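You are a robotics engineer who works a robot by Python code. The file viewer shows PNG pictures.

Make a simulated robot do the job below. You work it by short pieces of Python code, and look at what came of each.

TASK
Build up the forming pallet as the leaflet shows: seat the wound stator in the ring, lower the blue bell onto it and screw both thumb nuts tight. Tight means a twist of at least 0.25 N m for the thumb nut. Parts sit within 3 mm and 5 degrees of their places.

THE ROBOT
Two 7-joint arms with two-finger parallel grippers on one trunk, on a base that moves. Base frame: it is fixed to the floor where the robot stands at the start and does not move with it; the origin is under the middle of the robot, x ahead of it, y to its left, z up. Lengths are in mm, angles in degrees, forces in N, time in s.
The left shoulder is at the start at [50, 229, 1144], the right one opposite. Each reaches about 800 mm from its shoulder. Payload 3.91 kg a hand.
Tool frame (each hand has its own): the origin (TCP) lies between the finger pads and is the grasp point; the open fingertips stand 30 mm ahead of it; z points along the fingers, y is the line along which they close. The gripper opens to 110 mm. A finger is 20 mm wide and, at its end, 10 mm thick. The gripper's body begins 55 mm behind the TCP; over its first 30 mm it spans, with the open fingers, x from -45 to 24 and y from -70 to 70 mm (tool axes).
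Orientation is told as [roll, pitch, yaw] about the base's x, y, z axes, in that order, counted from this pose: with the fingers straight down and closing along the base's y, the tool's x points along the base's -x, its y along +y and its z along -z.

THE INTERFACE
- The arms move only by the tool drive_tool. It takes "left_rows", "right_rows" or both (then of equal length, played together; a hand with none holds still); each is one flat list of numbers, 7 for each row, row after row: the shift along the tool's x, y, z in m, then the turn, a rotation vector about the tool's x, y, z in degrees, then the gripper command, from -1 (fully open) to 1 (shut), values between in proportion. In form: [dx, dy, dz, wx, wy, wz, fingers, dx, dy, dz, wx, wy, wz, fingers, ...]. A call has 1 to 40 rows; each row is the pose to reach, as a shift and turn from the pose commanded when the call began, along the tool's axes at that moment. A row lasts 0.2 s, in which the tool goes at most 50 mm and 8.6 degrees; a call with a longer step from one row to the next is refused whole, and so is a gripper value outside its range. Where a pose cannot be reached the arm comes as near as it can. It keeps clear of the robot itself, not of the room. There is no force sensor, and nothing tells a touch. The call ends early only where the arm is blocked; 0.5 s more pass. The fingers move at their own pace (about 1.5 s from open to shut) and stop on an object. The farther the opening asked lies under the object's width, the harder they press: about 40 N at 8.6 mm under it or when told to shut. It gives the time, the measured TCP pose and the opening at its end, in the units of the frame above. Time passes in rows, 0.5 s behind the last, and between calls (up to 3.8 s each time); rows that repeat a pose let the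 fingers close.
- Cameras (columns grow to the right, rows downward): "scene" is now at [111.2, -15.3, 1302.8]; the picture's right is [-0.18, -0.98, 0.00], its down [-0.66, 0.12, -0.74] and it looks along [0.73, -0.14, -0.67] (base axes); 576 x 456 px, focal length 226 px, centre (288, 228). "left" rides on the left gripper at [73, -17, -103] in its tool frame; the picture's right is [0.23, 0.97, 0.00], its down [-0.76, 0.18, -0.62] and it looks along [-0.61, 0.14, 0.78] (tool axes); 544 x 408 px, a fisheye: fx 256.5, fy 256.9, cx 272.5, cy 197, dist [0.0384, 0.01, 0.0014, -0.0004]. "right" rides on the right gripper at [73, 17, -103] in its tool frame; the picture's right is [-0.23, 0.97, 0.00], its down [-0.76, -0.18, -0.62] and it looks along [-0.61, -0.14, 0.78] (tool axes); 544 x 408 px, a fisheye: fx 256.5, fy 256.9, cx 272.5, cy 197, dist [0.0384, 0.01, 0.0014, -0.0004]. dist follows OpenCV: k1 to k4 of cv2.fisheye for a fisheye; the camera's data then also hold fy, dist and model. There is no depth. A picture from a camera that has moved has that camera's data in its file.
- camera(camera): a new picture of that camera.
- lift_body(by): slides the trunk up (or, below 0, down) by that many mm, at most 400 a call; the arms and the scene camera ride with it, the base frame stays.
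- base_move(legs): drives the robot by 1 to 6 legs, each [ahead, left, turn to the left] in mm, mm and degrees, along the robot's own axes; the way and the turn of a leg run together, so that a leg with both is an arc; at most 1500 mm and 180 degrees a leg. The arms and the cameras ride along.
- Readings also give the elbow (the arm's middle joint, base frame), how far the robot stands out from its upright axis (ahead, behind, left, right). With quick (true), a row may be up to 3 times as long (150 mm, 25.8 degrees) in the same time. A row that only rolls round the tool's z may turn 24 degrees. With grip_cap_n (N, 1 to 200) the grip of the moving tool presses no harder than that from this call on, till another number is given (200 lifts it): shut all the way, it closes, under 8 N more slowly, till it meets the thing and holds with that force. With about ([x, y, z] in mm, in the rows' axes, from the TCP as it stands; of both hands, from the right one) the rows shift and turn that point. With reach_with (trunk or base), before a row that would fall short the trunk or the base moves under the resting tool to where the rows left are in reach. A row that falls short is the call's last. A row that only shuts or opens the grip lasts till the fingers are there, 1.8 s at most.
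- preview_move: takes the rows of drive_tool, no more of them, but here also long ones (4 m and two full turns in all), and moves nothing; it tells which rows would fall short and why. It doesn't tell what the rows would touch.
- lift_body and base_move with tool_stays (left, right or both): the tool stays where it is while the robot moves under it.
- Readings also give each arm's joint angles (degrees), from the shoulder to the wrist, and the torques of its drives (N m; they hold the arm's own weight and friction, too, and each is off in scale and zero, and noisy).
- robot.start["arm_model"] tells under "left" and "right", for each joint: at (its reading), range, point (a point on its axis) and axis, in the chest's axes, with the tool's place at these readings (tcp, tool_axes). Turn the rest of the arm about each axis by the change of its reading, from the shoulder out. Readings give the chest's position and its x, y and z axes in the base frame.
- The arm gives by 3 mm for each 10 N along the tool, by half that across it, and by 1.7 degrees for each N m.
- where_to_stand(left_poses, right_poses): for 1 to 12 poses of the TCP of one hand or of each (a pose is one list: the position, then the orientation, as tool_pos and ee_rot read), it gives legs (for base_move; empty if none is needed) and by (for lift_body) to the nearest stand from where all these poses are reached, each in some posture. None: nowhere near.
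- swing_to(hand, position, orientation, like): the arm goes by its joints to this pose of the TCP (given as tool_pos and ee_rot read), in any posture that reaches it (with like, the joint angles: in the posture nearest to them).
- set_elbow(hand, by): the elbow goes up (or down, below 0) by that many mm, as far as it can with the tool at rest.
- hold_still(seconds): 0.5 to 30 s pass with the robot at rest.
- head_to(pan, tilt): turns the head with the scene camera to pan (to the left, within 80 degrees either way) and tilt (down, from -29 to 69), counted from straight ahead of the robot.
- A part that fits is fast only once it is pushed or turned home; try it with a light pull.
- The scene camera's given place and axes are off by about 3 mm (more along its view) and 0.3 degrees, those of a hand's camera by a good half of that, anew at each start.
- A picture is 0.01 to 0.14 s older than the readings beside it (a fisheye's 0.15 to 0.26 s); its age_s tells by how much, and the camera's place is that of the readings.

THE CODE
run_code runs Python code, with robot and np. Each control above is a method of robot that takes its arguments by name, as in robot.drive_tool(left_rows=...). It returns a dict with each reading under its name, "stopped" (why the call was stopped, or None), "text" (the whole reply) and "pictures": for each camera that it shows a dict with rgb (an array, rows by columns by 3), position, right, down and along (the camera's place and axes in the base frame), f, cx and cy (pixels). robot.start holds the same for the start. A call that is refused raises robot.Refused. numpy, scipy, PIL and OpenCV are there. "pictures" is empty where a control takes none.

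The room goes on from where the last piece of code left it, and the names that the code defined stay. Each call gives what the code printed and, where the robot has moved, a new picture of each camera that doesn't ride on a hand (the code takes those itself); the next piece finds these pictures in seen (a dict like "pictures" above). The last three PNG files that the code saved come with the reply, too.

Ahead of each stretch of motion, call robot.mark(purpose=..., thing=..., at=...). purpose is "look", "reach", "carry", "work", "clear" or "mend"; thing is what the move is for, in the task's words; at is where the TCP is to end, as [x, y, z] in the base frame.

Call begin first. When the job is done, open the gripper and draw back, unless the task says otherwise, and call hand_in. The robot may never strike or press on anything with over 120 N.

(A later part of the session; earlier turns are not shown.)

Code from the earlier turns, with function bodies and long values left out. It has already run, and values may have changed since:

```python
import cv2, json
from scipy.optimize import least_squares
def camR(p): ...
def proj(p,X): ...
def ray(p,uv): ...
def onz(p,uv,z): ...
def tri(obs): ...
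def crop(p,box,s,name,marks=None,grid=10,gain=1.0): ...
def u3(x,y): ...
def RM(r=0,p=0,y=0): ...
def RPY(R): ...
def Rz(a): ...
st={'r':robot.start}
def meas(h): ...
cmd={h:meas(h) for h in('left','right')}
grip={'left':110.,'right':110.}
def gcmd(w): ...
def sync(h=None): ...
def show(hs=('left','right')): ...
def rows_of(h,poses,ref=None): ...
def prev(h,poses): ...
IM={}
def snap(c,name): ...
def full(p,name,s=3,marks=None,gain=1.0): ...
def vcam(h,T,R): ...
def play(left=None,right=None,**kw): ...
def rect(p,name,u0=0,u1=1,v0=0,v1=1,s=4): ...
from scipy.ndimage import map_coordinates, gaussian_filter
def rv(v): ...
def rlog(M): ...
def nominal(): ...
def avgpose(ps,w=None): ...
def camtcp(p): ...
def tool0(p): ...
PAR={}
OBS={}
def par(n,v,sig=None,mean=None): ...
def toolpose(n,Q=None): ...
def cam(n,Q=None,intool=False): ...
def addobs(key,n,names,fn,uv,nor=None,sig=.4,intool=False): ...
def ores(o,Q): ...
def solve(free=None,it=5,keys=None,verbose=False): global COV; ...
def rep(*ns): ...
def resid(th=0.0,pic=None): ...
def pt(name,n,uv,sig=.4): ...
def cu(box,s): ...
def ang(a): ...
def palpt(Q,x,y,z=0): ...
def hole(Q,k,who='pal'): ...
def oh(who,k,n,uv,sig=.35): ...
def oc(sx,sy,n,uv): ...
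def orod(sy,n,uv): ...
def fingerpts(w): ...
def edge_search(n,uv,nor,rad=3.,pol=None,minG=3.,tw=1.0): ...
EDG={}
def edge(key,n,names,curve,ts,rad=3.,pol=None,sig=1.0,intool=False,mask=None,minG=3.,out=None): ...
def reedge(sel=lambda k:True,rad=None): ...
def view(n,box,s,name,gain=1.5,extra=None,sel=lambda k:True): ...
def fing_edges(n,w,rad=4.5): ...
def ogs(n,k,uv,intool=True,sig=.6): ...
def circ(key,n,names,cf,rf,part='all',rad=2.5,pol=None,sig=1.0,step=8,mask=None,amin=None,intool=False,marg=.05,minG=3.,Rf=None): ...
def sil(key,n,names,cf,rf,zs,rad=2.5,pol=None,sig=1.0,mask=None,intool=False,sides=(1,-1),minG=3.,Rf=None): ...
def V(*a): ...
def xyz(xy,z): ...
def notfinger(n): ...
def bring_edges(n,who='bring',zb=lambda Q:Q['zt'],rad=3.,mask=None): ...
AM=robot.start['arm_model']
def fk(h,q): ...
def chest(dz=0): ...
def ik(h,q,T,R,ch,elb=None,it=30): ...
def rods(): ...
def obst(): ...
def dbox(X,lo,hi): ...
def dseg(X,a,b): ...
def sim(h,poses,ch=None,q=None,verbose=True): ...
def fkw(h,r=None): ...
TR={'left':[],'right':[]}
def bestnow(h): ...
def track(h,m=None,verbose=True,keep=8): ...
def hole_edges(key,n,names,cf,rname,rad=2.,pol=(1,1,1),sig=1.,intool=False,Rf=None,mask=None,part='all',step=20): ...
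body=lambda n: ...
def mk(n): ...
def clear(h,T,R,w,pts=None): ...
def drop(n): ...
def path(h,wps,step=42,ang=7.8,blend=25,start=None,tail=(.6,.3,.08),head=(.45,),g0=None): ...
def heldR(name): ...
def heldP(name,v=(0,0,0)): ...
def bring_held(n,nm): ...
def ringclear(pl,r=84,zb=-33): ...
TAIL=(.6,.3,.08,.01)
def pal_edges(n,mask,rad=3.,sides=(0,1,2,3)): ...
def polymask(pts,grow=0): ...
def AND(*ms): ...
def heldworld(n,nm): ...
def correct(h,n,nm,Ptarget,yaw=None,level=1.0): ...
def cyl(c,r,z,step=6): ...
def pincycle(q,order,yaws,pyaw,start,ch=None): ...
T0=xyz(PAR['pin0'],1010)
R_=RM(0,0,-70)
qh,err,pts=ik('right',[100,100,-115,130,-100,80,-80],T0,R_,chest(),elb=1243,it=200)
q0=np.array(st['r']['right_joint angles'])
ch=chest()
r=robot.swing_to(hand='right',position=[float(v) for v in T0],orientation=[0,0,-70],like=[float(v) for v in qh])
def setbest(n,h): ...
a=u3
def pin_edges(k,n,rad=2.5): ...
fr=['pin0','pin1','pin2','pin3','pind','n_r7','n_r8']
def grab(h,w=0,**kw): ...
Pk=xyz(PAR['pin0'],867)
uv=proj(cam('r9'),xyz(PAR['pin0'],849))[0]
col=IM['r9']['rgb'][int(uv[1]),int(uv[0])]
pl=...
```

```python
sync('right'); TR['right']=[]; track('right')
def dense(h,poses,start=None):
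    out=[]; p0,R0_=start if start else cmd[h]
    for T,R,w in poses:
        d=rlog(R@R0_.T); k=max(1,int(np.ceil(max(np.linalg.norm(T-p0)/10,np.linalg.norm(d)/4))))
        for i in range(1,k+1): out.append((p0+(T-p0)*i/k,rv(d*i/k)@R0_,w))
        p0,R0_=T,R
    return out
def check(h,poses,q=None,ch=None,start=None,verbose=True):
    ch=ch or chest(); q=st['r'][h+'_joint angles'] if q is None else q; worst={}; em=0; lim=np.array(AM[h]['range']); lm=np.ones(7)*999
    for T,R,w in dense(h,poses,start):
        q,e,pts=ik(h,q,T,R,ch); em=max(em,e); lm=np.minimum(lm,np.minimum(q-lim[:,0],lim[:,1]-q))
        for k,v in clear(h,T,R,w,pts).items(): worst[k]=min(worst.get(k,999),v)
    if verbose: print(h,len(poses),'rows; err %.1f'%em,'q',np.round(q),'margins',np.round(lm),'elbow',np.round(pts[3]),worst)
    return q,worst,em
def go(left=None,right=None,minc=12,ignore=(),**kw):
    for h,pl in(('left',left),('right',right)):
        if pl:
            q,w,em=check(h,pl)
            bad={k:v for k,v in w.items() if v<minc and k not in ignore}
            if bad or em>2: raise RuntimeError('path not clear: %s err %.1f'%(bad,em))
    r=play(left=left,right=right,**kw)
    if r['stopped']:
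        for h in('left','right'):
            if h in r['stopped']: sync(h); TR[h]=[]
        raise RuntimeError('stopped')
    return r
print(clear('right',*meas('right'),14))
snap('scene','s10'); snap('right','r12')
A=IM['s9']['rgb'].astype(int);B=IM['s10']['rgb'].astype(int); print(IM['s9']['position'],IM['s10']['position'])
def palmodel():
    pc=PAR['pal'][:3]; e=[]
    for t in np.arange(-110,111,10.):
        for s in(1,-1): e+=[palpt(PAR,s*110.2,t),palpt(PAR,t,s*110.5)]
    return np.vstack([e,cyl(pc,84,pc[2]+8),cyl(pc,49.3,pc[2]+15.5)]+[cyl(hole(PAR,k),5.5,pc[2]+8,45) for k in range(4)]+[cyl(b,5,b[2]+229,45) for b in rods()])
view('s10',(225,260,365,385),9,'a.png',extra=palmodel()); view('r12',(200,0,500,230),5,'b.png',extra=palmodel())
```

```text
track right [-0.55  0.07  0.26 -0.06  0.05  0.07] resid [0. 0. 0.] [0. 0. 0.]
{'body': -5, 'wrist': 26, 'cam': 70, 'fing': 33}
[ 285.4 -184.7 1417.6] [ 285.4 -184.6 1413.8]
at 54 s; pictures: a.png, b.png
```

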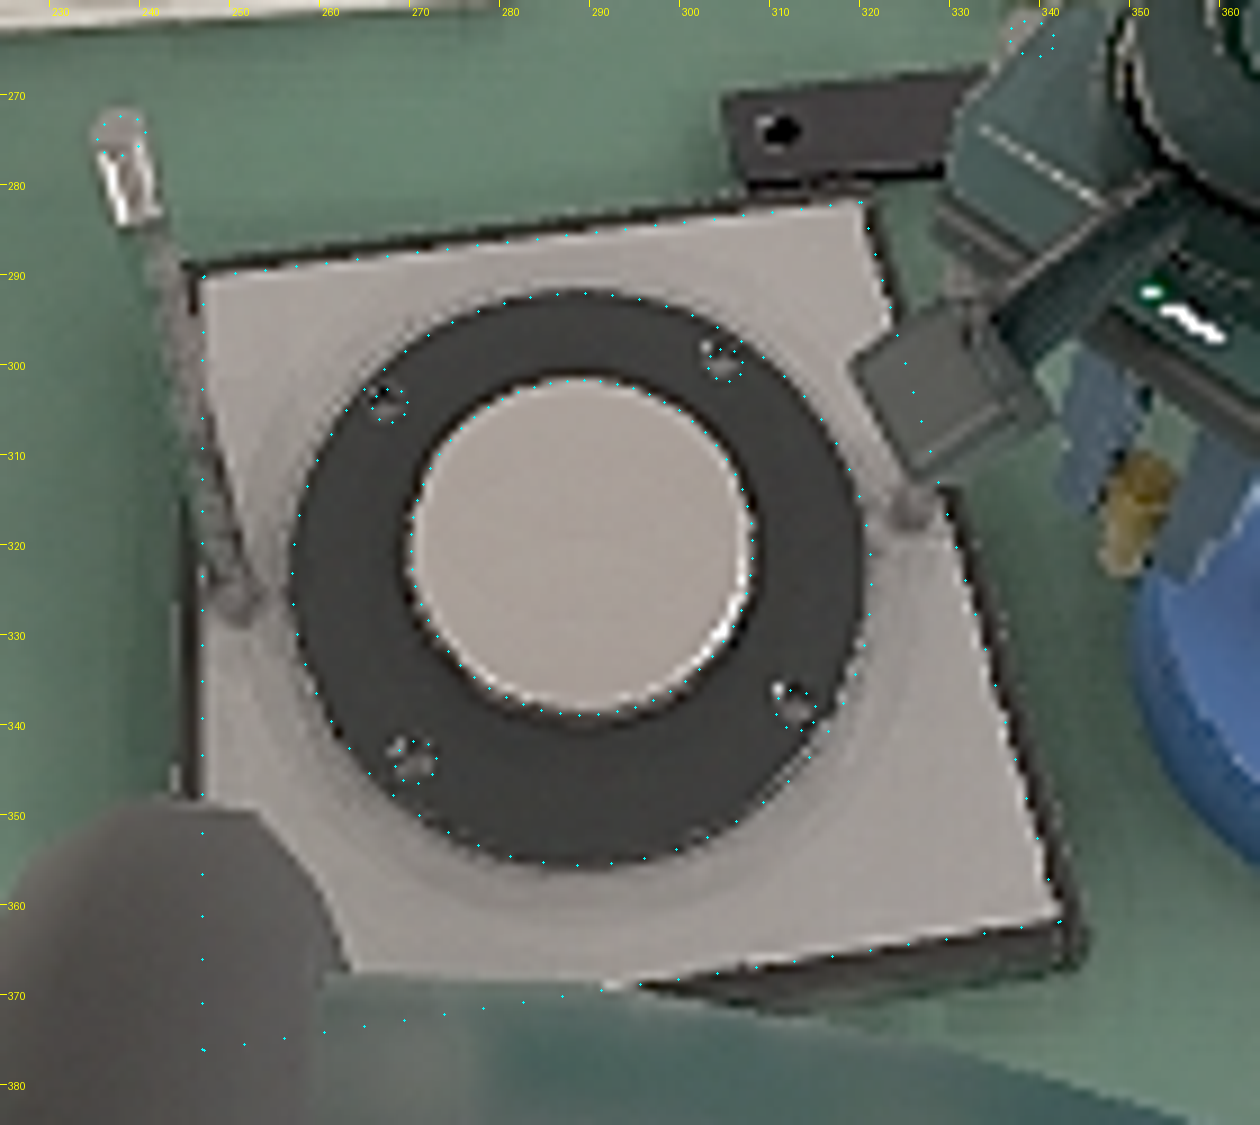

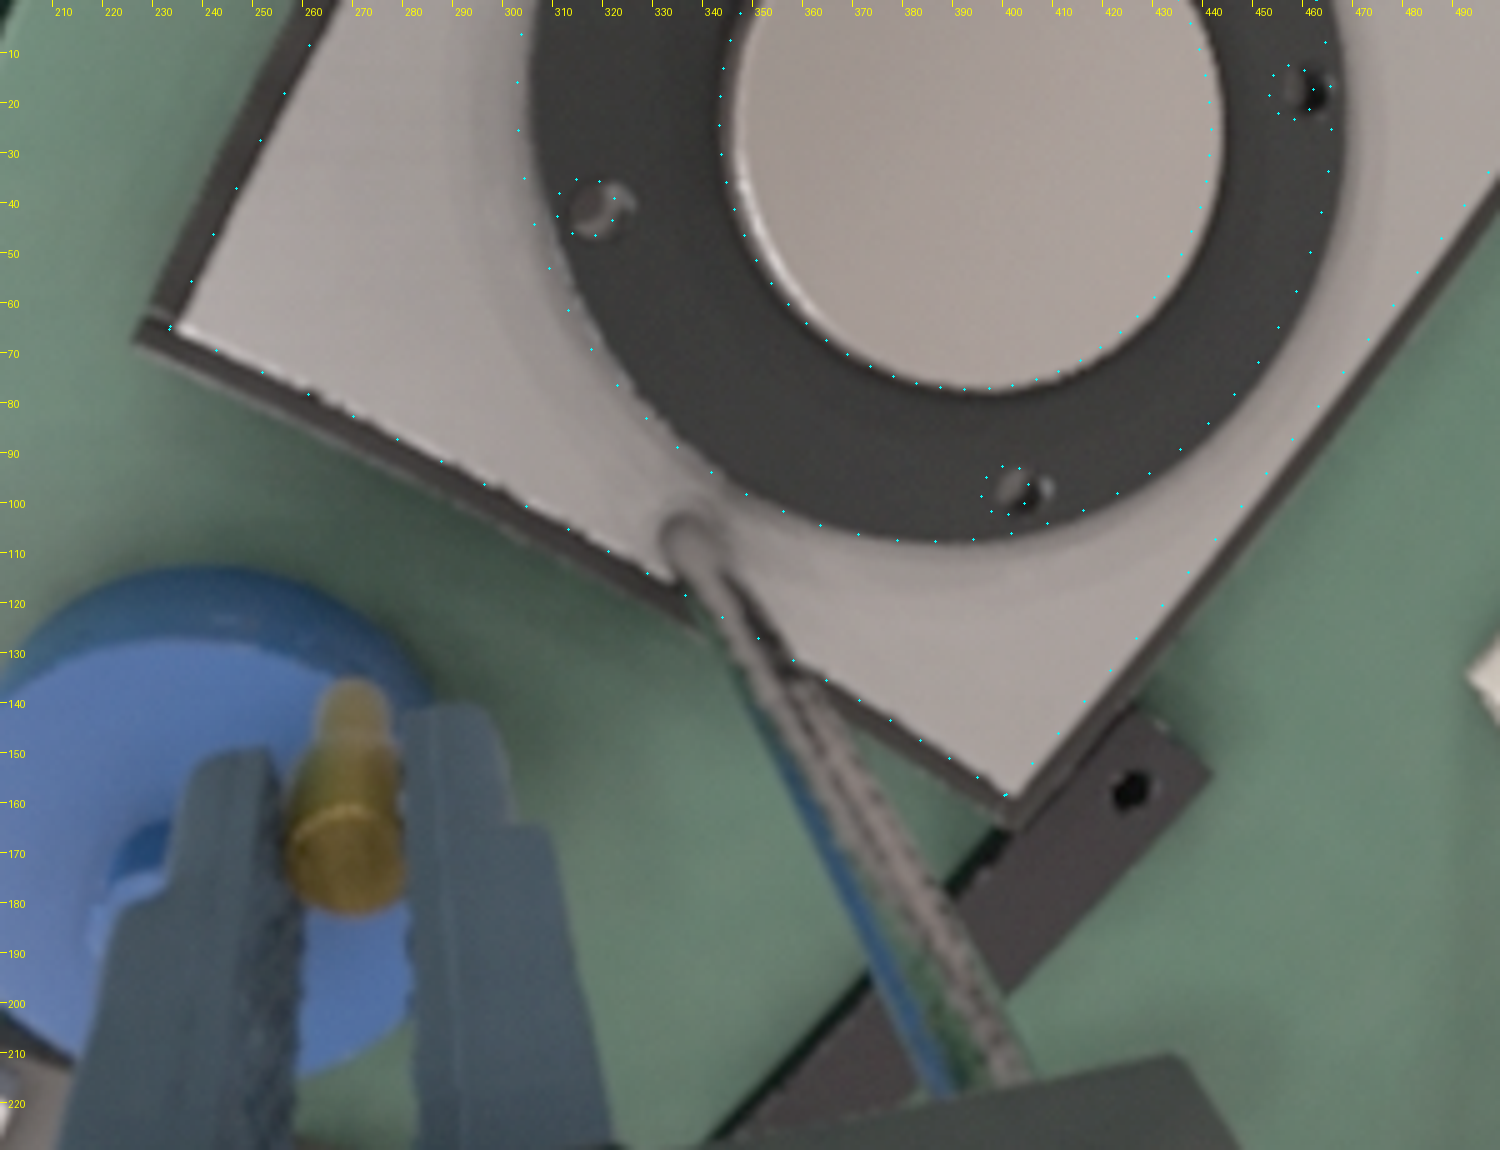

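```python
c0,Rc=cmd['right']; Hk=hole(PAR,2); Rh=RM(0,0,-46); zr=PAR['pal'][2]+8
robot.mark(purpose='mend',thing='pin',at=list(xyz(Hk,868)))
pl=path('right',[(c0+V(-20,-10,12),None,None,20),(c0+V(-18,-5,58),None,None,30),(xyz(Hk,1035),Rh),(xyz(Hk,940),None,None,36),(xyz(Hk,897),None,None,22)],blend=22,tail=TAIL)
print([clear('right',T,R,14)['body'] for T,R,w in dense('right',pl)])
check('right',pl)
```

```text
[-5, -3, 3, 3, 8, 16, 18, 22, 25, 28, 29, 30, 32, 34, 29, 24, 22, 21, 21, 21, 21, 21, 21, 21, 21, 21, 21, 21, 21, 21, 21, 21, 21, 21]
right 13 rows; err 0.0 q [  68.   39. -101.  120. -118.   78.  -48.] margins [ 88.  62.  46.   5.  46.  25. 123.] elbow [ 457. -577. 1157.] {'body': -5, 'wrist': 20, 'cam': 77, 'fing': 42, 'fore': 33, 'upper': 169}
at 54 s; pictures: none, as the robot has not moved
```

```python
c=cam('r12',intool=True)
ex=np.vstack([V(0,0,z)+r*ang(np.arange(0,360,15)) for z,r in((17,8),(37,8),(55,4.5))])
im=crop(IM['r12'],(240,125,300,195),16,'a.png',marks=proj(c,ex),gain=1.6)
go(right=pl,ignore=('body',)); track('right'); snap('right','r13'); snap('scene','s11')
check('right',path('right',[(xyz(Hk,866),None)]))
view('r13',(170,0,450,230),6,'b.png',extra=palmodel())
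```

```text
right 13 rows; err 0.0 q [  68.   39. -101.  120. -118.   78.  -48.] margins [ 88.  62.  46.   5.  46.  25. 123.] elbow [ 457. -577. 1157.] {'body': -5, 'wrist': 20, 'cam': 77, 'fing': 42, 'fore': 33, 'upper': 169}
t 56.6 stopped None base [176.8, -169.3, -0.5] chest z 1255.8
  right [ 497.5 -289.   896.7] [0.0, 0.0, -45.9] w 14.4 | meas-cmd [ 0.81 -1.31 -0.3 ] [0.  0.  0.1]
    q [67.6, 38.7, -100.3, 119.8, -117.8, 78.5, -49.0] tq [10.19, -0.12, 5.02, 3.3, -0.13, 0.02, 0.0] elb [453.8, -578.9, 1153.8]
track right [ 0.49 -0.29  0.02  0.04 -0.02  0.08] resid [ 0.46 -0.28 -0.02] [0.05 0.01 0.09]
right 3 rows; err 0.0 q [  65.   38. -102.  116. -121.   75.  -49.] margins [103.  61.  45.  25.  43.  37. 123.] elbow [ 452. -573. 1141.] {'body': 20, 'wrist': 19, 'cam': 77, 'fing': 54, 'fore': 21, 'upper': 157}
at 57 s; pictures: scene, a.png, b.png
```

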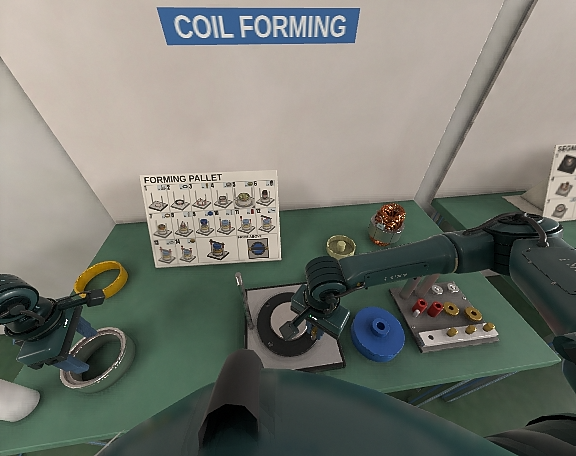

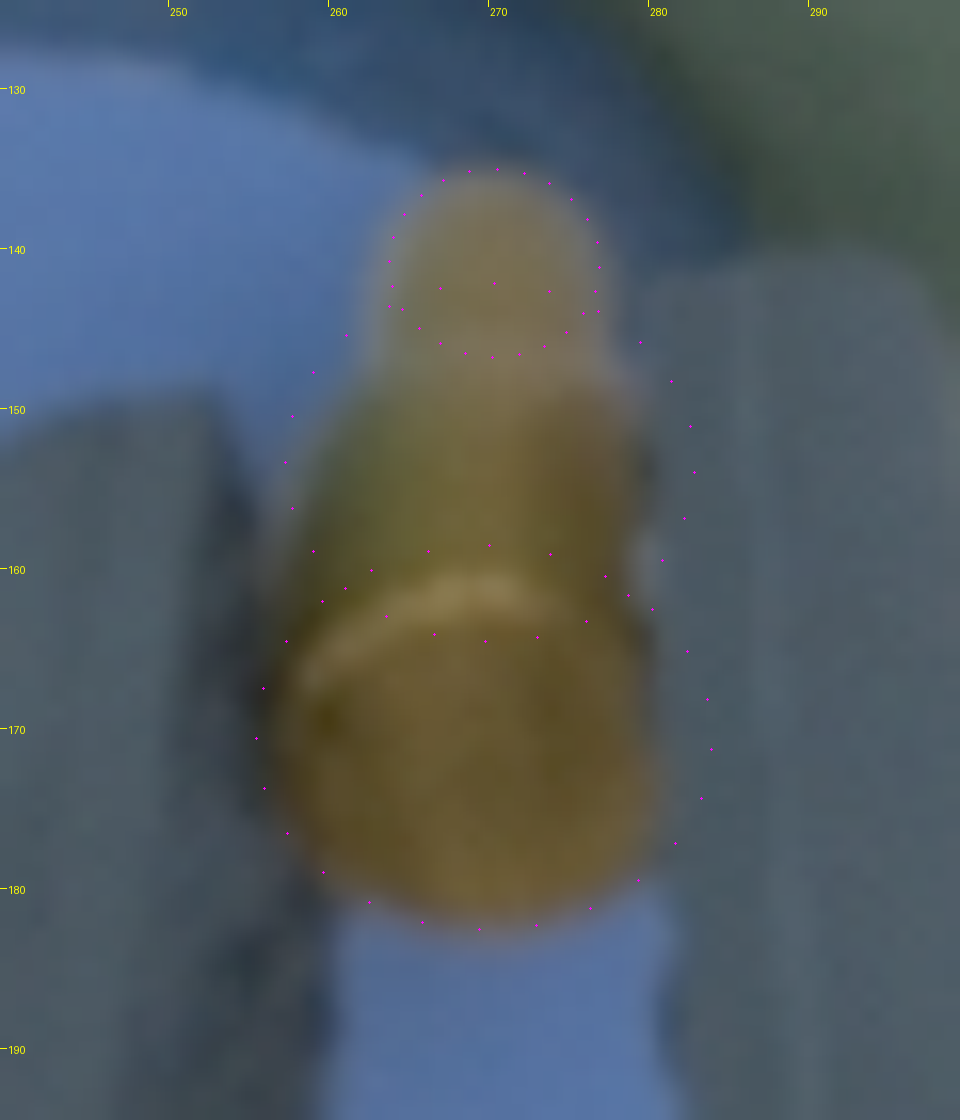

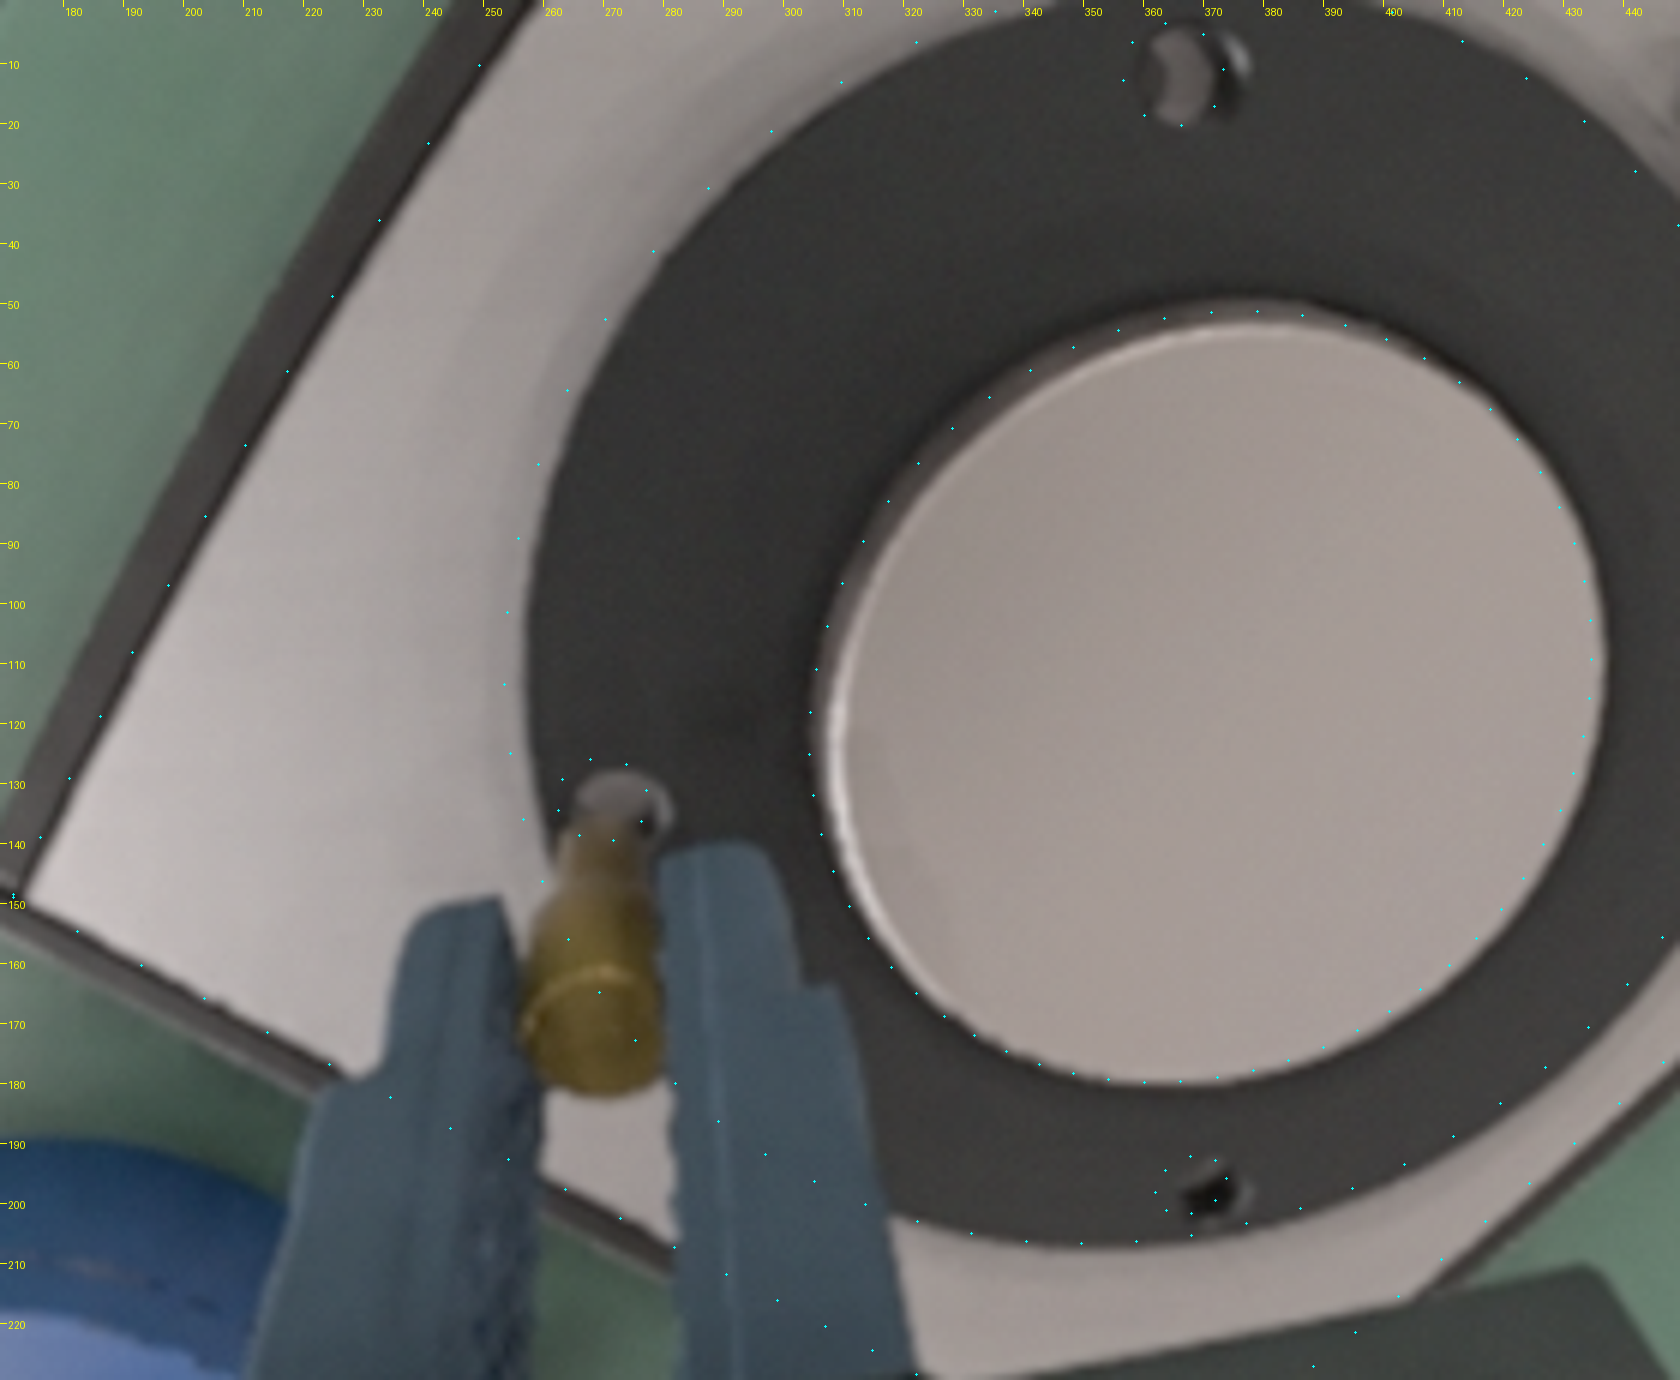

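```python
def patchshift(n1,n2,box):
    x0,y0,x1,y1=box; A=cv2.cvtColor(IM[n1]['rgb'],cv2.COLOR_RGB2GRAY).astype(np.float32); B=cv2.cvtColor(IM[n2]['rgb'],cv2.COLOR_RGB2GRAY).astype(np.float32)
    A=gaussian_filter(A,.8);B=gaussian_filter(B,.8); yy,xx=np.mgrid[y0:y1,x0:x1].astype(float); a=A[y0:y1,x0:x1].ravel()
    f=lambda p:(map_coordinates(B,[yy.ravel()+p[1],xx.ravel()+p[0]],order=1)*(1+p[2]/100)+p[3]-a)
    return least_squares(f,[0.01,0.01,0,0],loss='soft_l1',f_scale=4,diff_step=None).x[:2]
for nm,box in dict(leaflet=(160,245,280,272),cup=(322,232,358,258),pal_farleft=(243,285,280,310),pal_nearright=(325,350,348,372),rodtop=(232,268,245,287),ringleft=(250,305,275,350),steel=(95,325,140,385),pins=(440,322,500,352),bell=(360,340,405,365),bar=(345,262,380,280)).items():
    print(nm,patchshift('s9','s11',box),patchshift('s9','s10',box))
for n in('s9','s10','s11'): print(IM[n]['position'])
```

```text
leaflet [-0.11 -0.51] [-0.1  -0.68]
cup [ 0.04 -0.57] [ 0.03 -0.53]
pal_farleft [-0.44 -0.65] [-0.31 -0.78]
pal_nearright [ 0.05 -0.67] [ 0.11 -0.81]
rodtop [-0.26 -1.05] [0.01 0.01]
ringleft [-0.22 -0.4 ] [-0.19 -0.59]
steel [-0.6  -0.54] [-0.58 -0.59]
pins [ 0.4  -0.43] [ 0.57 -0.39]
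bell [ 0.06 -0.15] [ 0.38 -0.27]
bar [0.01 0.04] [ 0.1  -0.08]
[ 285.4 -184.7 1417.6]
[ 285.4 -184.6 1413.8]
[ 285.5 -184.7 1414.2]
at 57 s; pictures: none, as the robot has not moved
```

```python
for k in [k for k in OBS if k[1]=='l17']: OBS.pop(k); EDG.pop(k,None)
par('bringP',[0,0,8.2,0],[.4,.4,.3,.4])   # ring on pallet: offsets from the pallet
def ringP(Q): return Q['pal'][:3]+Q['bringP'][:3]
def rhole(Q,k): return ringP(Q)+Q['pald'][0]*ang(Q['pal'][3]+Q['bringP'][3]+45+90*k)[0]
def handmask(n,w=None,extra=None):
    c=cam(n,intool=True); w=IM[n]['width'] if w is None else w; ms=[body(n)]
    for s in(1,-1):
        pts=[[x,s*(w/2+y),z] for x in(-10,10) for y,z in((0,30),(10,30),(17,5),(17,-50),(0,-50))]
        ms.append(polymask(proj(c,pts),3))
    if extra is not None: ms.append(polymask(proj(c,extra),3))
    for b in rods():
        P_=np.vstack([cyl(b,6,z,45) for z in np.arange(b[2],b[2]+231,10)]); cw=cam(n); P_=P_[(P_-cw['position'])@cw['along']>5]
        for i in range(0,len(P_)-16,8): ms.append(polymask(proj(cw,P_[i:i+16]),2))
    return AND(*ms)
PINBOX=np.vstack([V(0,0,z)+r*ang(np.arange(0,360,30)) for z,r in((17,8),(37,8),(56,5))])
def pallet_obs(n,m,rad=4,boss=True,edges=True):
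    N=['pal','bringP','brd']
    circ(('bringP','ot'),n,N,lambda Q:ringP(Q)-V(0,0,.4),lambda Q:Q['brd'][0],'away',rad,pol=[1,1,1],mask=m,step=4,minG=10)
    circ(('bringP','ob'),n,N,lambda Q:xyz(ringP(Q),Q['pal'][2]+.5),lambda Q:Q['brd'][0],'toward',rad,pol=[1,1,1],mask=m,step=4,marg=.1,minG=10,sig=1.5)
    if boss: circ(('boss','t'),n,['pal','boss'],lambda Q:Q['pal'][:3]+V(0,0,Q['boss'][1]),lambda Q:Q['boss'][0],'faraway',rad,pol=[-1,-1,-1],mask=m,step=6,minG=10)
    if edges: pal_edges(n,m,rad)
n='r13'; m=handmask(n,extra=PINBOX); pallet_obs(n,m)
pallet_obs('r6',handmask('r6'),2.5)
solve(['n_r13','n_r6']); reedge(lambda k:k[1] in('r13','r6'),2.5); solve(it=6); reedge(lambda k:k[1] in('r13','r6'),2); solve()
rep('pal','bringP','boss','brd','pald','m_right','m_left','k_right','n_r13','n_r8','n_r1','n_l14','n_l15','pind','pin1','zt'); resid(0,n)
T,R=toolpose(n); print('hole in tool',R.T@(rhole(PAR,2)-T),'tool',T,RPY(R))
view('r13',(245,110,305,190),14,'a.png',extra=np.vstack([cyl(rhole(PAR,2),6.1,rhole(PAR,2)[2],15),cyl(rhole(PAR,2),5.1,rhole(PAR,2)[2]-1,15)]),gain=1.8)
view('r13',(170,0,450,230),6,'b.png',extra=np.vstack([cyl(rhole(PAR,k),6.1,rhole(PAR,k)[2],30) for k in range(4)]))
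```

```text
pal [ 552.45 -238.73  822.97   -3.49] +- [0.21 0.22 0.47 0.07]
bringP [0.53 0.57 8.83 0.  ] +- [0.22 0.21 0.24 0.4 ]
boss [48.93 15.42] +- [0.27 0.47]
brd [83.98 49.97] +- [0.13 0.1 ]
pald [ 74.15 109.92 110.44  99.85 229.05] +- [0.11 0.17 0.19 0.33 0.49]
m_right [ 1.86 -1.79 -2.78 -0.08 -0.3   0.06] +- [0.17 0.26 0.43 0.11 0.1  0.05]
m_left [ 1.04  1.68 -1.08 -0.13 -0.01 -0.12] +- [0.17 0.26 0.42 0.11 0.1  0.06]
k_right [-0.06  0.07  0.  ] +- [0.45 0.43 0.  ]
n_r13 [-0.96 -0.54 -0.34 -0.04  0.08  0.01] +- [0.25 0.27 0.28 0.07 0.07 0.07]
n_r8 [ 0.26  0.01 -0.05  0.   -0.01  0.  ] +- [0.31 0.34 0.37 0.08 0.08 0.08]
n_r1 [-0.24  0.06  0.21  0.01  0.02 -0.08] +- [0.3  0.32 0.34 0.06 0.06 0.06]
n_l14 [ 0.59  0.41  0.07  0.05 -0.07 -0.  ] +- [0.26 0.25 0.26 0.07 0.07 0.07]
n_l15 [ 0.2  -0.27  0.38  0.01 -0.04  0.02] +- [0.27 0.26 0.28 0.07 0.07 0.07]
pind [  7.65  18.36 849.18] +- [0.11 0.79 1.1 ]
pin1 [ 443.33 -627.58  851.32] +- [ 0.38  0.66 50.  ]
zt [800.] +- [0.44]
(('bringP', 'ot'), 'r13') rms 0.32 med -0.26 n 54
(('boss', 't'), 'r13') rms 0.21 med -0.04 n 39
(('pal', 'e', 0), 'r13') rms 0.13 med 0.12 n 22
(('pal', 'e', 1), 'r13') rms 0.23 med 0.20 n 14
(('pal', 'e', 2), 'r13') rms 0.19 med 0.14 n 21
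(('pal', 'e', 3), 'r13') rms 0.53 med 0.52 n 8
hole in tool [ 0.41  1.75 64.94] tool [ 496.58 -288.88  896.74] [ -0.02   0.1  -45.81]
at 57 s; pictures: a.png, b.png
```

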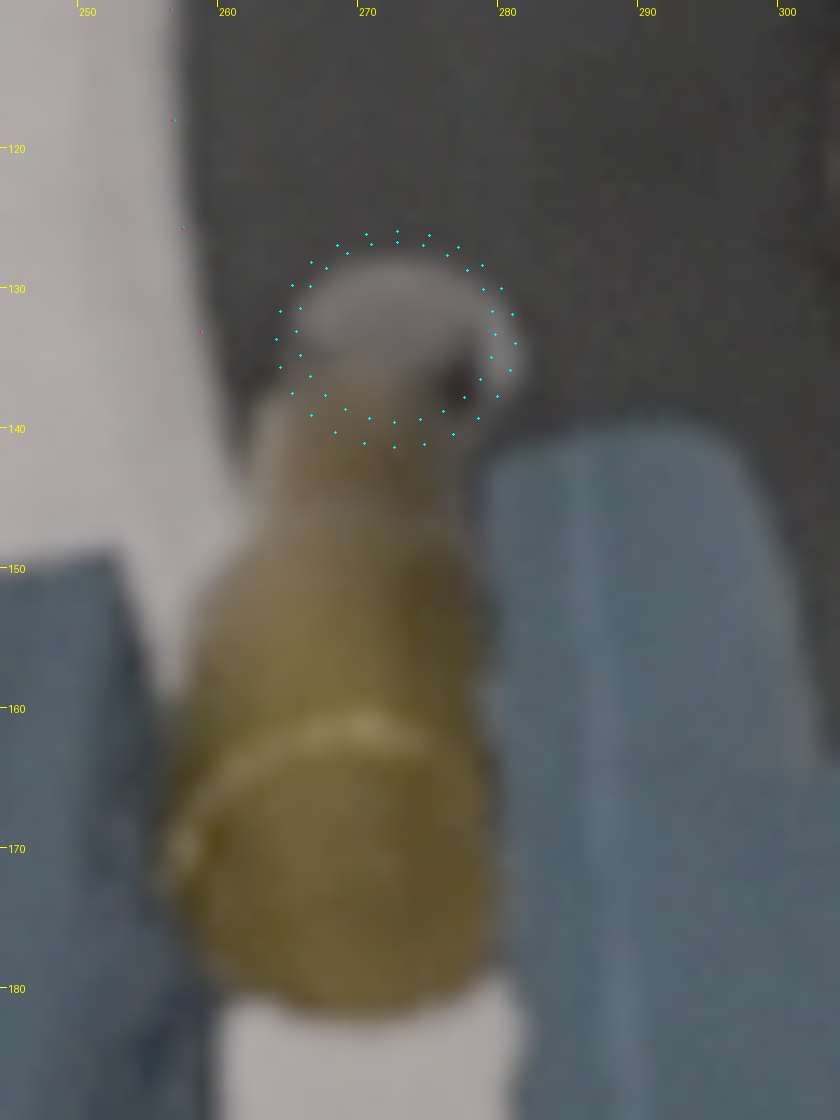

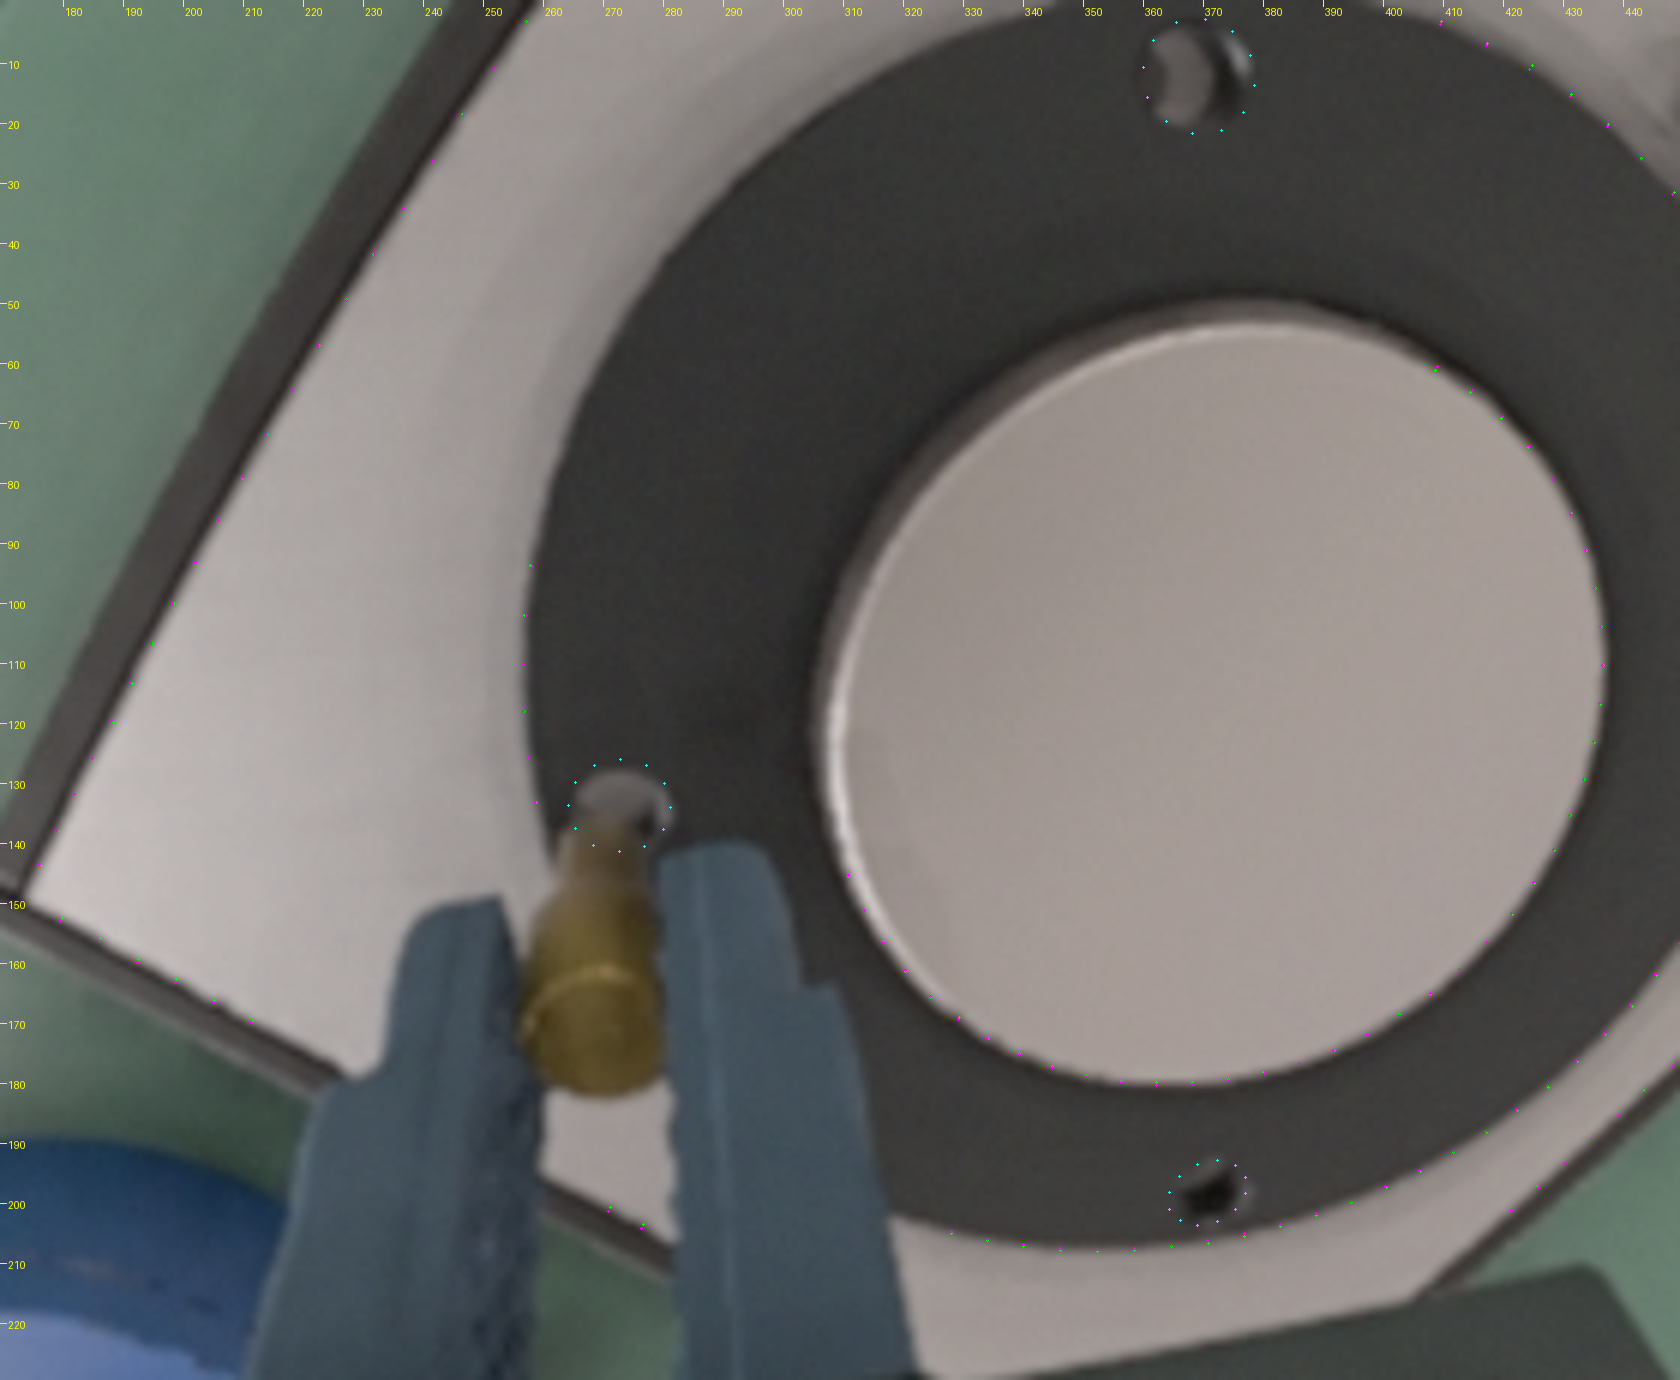

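```python
def insert_pin(n,k,px=0.0,hb=36.8,press=1.5):
    T,R=toolpose(n); d=R.T@(rhole(PAR,k)-T); print('hole in tool',d)
    c0,Rc=cmd['right']; sh=R@V(d[0]-px,d[1],0); sh[2]=0
    Tn=c0+sh+V(0,0,-(d[2]-hb)-press)
    robot.mark(purpose='work',thing='pin',at=list(Tn))
    go(right=path('right',[(c0+sh+V(0,0,-4),None,None,4),(Tn,None,None,6)],blend=0,head=(1,),tail=(.6,.2)))
insert_pin('r13',2,px=.1); snap('right','r14')
view('r14',(200,80,400,230),7,'a.png')
```

```text
hole in tool [ 0.41  1.75 64.94]
right 7 rows; err 0.0 q [  65.   37. -102.  116. -121.   76.  -50.] margins [103.  60.  45.  25.  43.  37. 122.] elbow [ 454. -572. 1142.] {'body': 21, 'wrist': 20, 'cam': 77, 'fing': 55, 'fore': 20, 'upper': 157}
t 58.3 stopped None base [176.8, -169.3, -0.5] chest z 1255.8
  right [ 499.  -287.9  868.1] [0.0, -0.1, -45.9] w 14.4 | meas-cmd [ 0.78 -1.36  0.72] [-0.11 -0.05  0.02]
    q [64.8, 37.3, -102.0, 116.1, -121.0, 75.8, -49.7] tq [10.06, -0.72, 4.64, 3.47, -0.09, -0.26, 0.0] elb [452.6, -572.4, 1142.0]
at 58 s; pictures: scene, a.png
```

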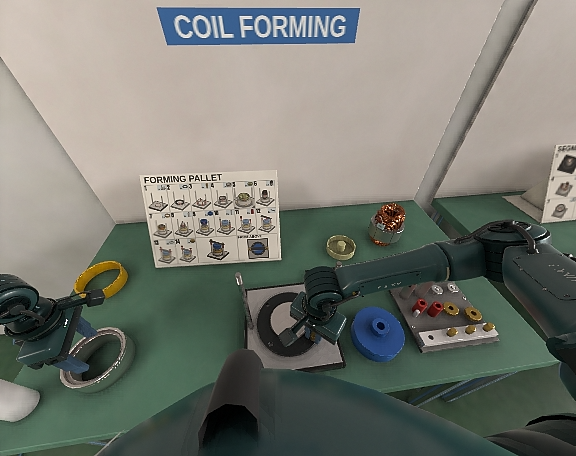

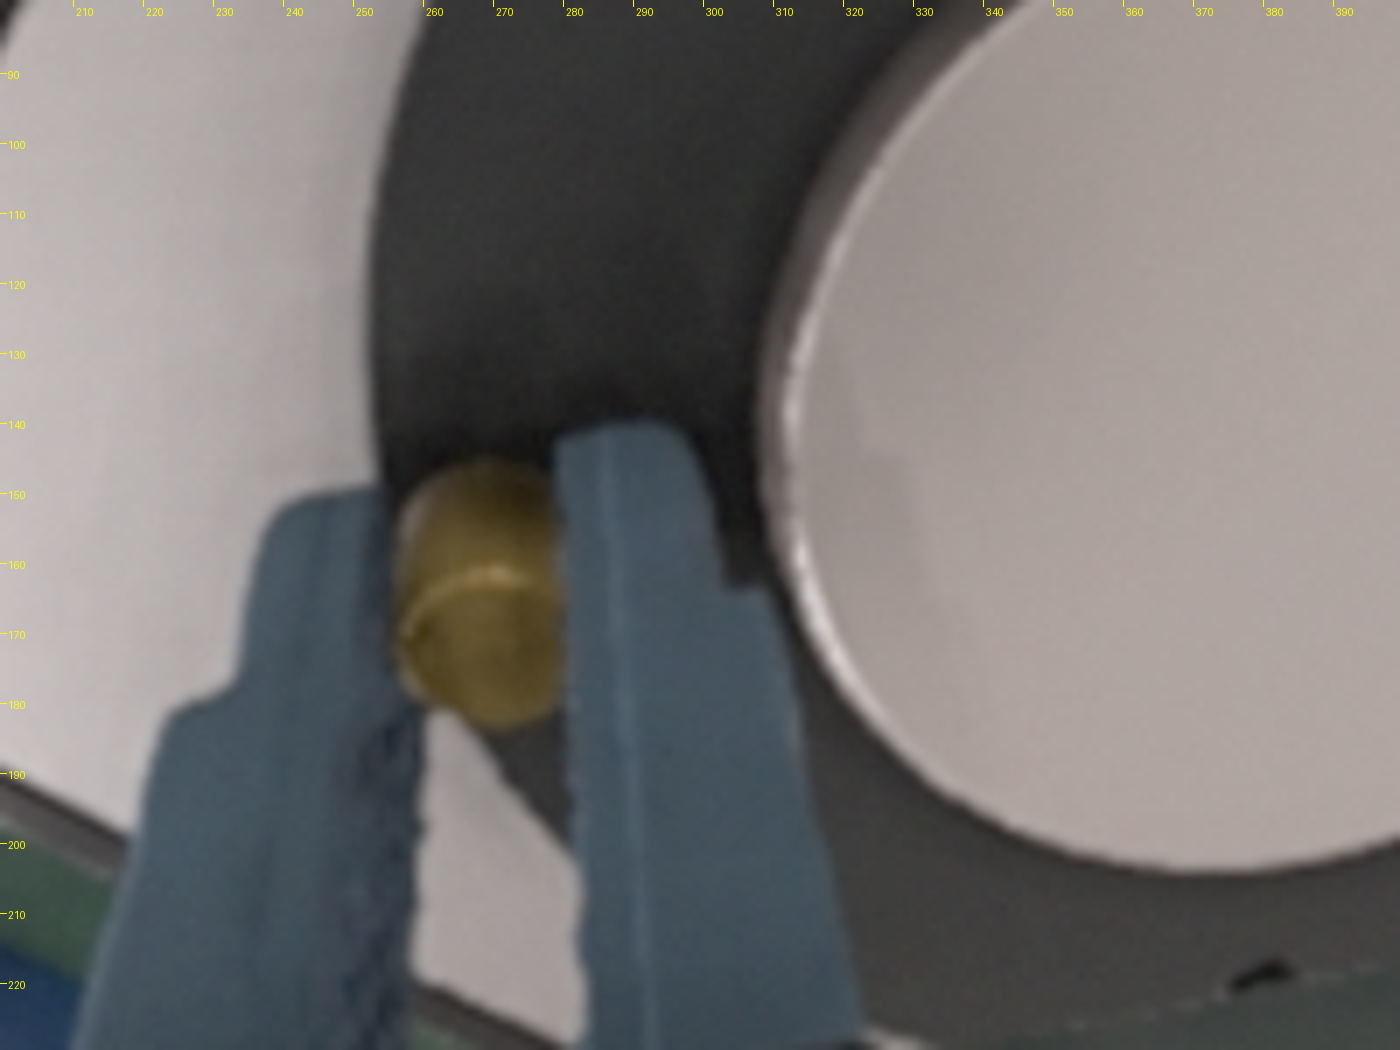

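```python
c0,Rc=cmd['right']
go(right=path('right',[(c0+V(0,0,-3),None)],step=3)); 
robot.mark(purpose='clear',thing='pin',at=list(c0+V(0,0,160)))
play(right=[(cmd['right'][0],Rc,24)]); snap('right','r15')
def to_pin(i,via,yaw):
    Pk=xyz(PAR['pin%d'%i],867); c0=cmd['right'][0]; Ry=RM(0,0,yaw)
    pl=path('right',[(xyz(c0,1040),None,26)]+[(xyz(v,1040),None) for v in via]+[(V(470,-470,1040),None),(Pk+V(0,15,110),Ry,28),(Pk+V(0,0,45),None,None,30),(Pk+V(0,0,24),None,None,16)],blend=36,tail=TAIL)
    robot.mark(purpose='reach',thing='pin',at=list(Pk)); go(right=pl); track('right'); return Pk,Ry
Pk,Ry=to_pin(1,[],-80); snap('right','r16'); snap('scene','s12')
view('r16',(200,80,350,260),7,'a.png',extra=np.vstack([cyl(PAR['pin%d'%k],7.65,849.2,20) for k in range(1,4)])); crop(IM['r15'],(200,80,400,230),7,'b.png',gain=1.5)
```

```text
right 3 rows; err 0.0 q [  64.   37. -102.  116. -121.   75.  -50.] margins [105.  60.  45.  28.  43.  39. 122.] elbow [ 453. -571. 1140.] {'body': 21, 'wrist': 20, 'cam': 77, 'fing': 55, 'fore': 19, 'upper': 156}
t 59.1 stopped None base [176.8, -169.3, -0.5] chest z 1255.9
  right [ 498.5 -286.1  866.5] [0.1, -0.1, -45.9] w 14.4 | meas-cmd [0.28 0.44 2.12] [-0.04 -0.13  0.02]
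    q [64.6, 37.3, -102.0, 116.0, -121.2, 75.6, -49.7] tq [8.54, -0.52, 3.66, 2.84, -0.21, -0.36, -0.05] elb [452.6, -572.4, 1142.0]
t 59.9 stopped None base [176.8, -169.3, -0.5] chest z 1255.8
  right [ 498.  -286.9  864.3] [0.1, -0.1, -45.9] w 24.1 | meas-cmd [-0.22 -0.36 -0.08] [-0.04 -0.13  0.02]
    q [64.4, 37.2, -102.2, 115.8, -121.5, 75.4, -49.7] tq [9.83, -0.13, 4.51, 3.67, -0.14, 0.1, 0.04] elb [452.3, -572.1, 1138.4]
right 20 rows; err 0.0 q [  68.   95. -105.  115. -105.   56.  -76.] margins [88. 46. 42.  6. 44. 24. 93.] elbow [ 211. -708. 1254.] {'body': 21, 'wrist': 20, 'cam': 77, 'fing': 24, 'fore': 22, 'upper': 159}
t 64.0 stopped None base [176.8, -169.3, -0.5] chest z 1253.1
  right [ 444.  -627.7  890.6] [-0.3, -0.2, -79.8] w 27.3 | meas-cmd [ 0.67 -0.12 -0.4 ] [-0.25  0.26  0.2 ]
    q [65.7, 95.3, -102.4, 115.0, -105.2, 56.6, -76.6] tq [4.26, 3.64, 4.52, 1.83, -0.14, 0.02, 0.01] elb [211.4, -712.4, 1252.4]
track right [ 0.23 -0.32  0.48 -0.11  0.18  0.12] resid [-0.07 -0.12 -0.16] [-0.1   0.12  0.1 ]
at 64 s; pictures: scene, a.png, b.png
```

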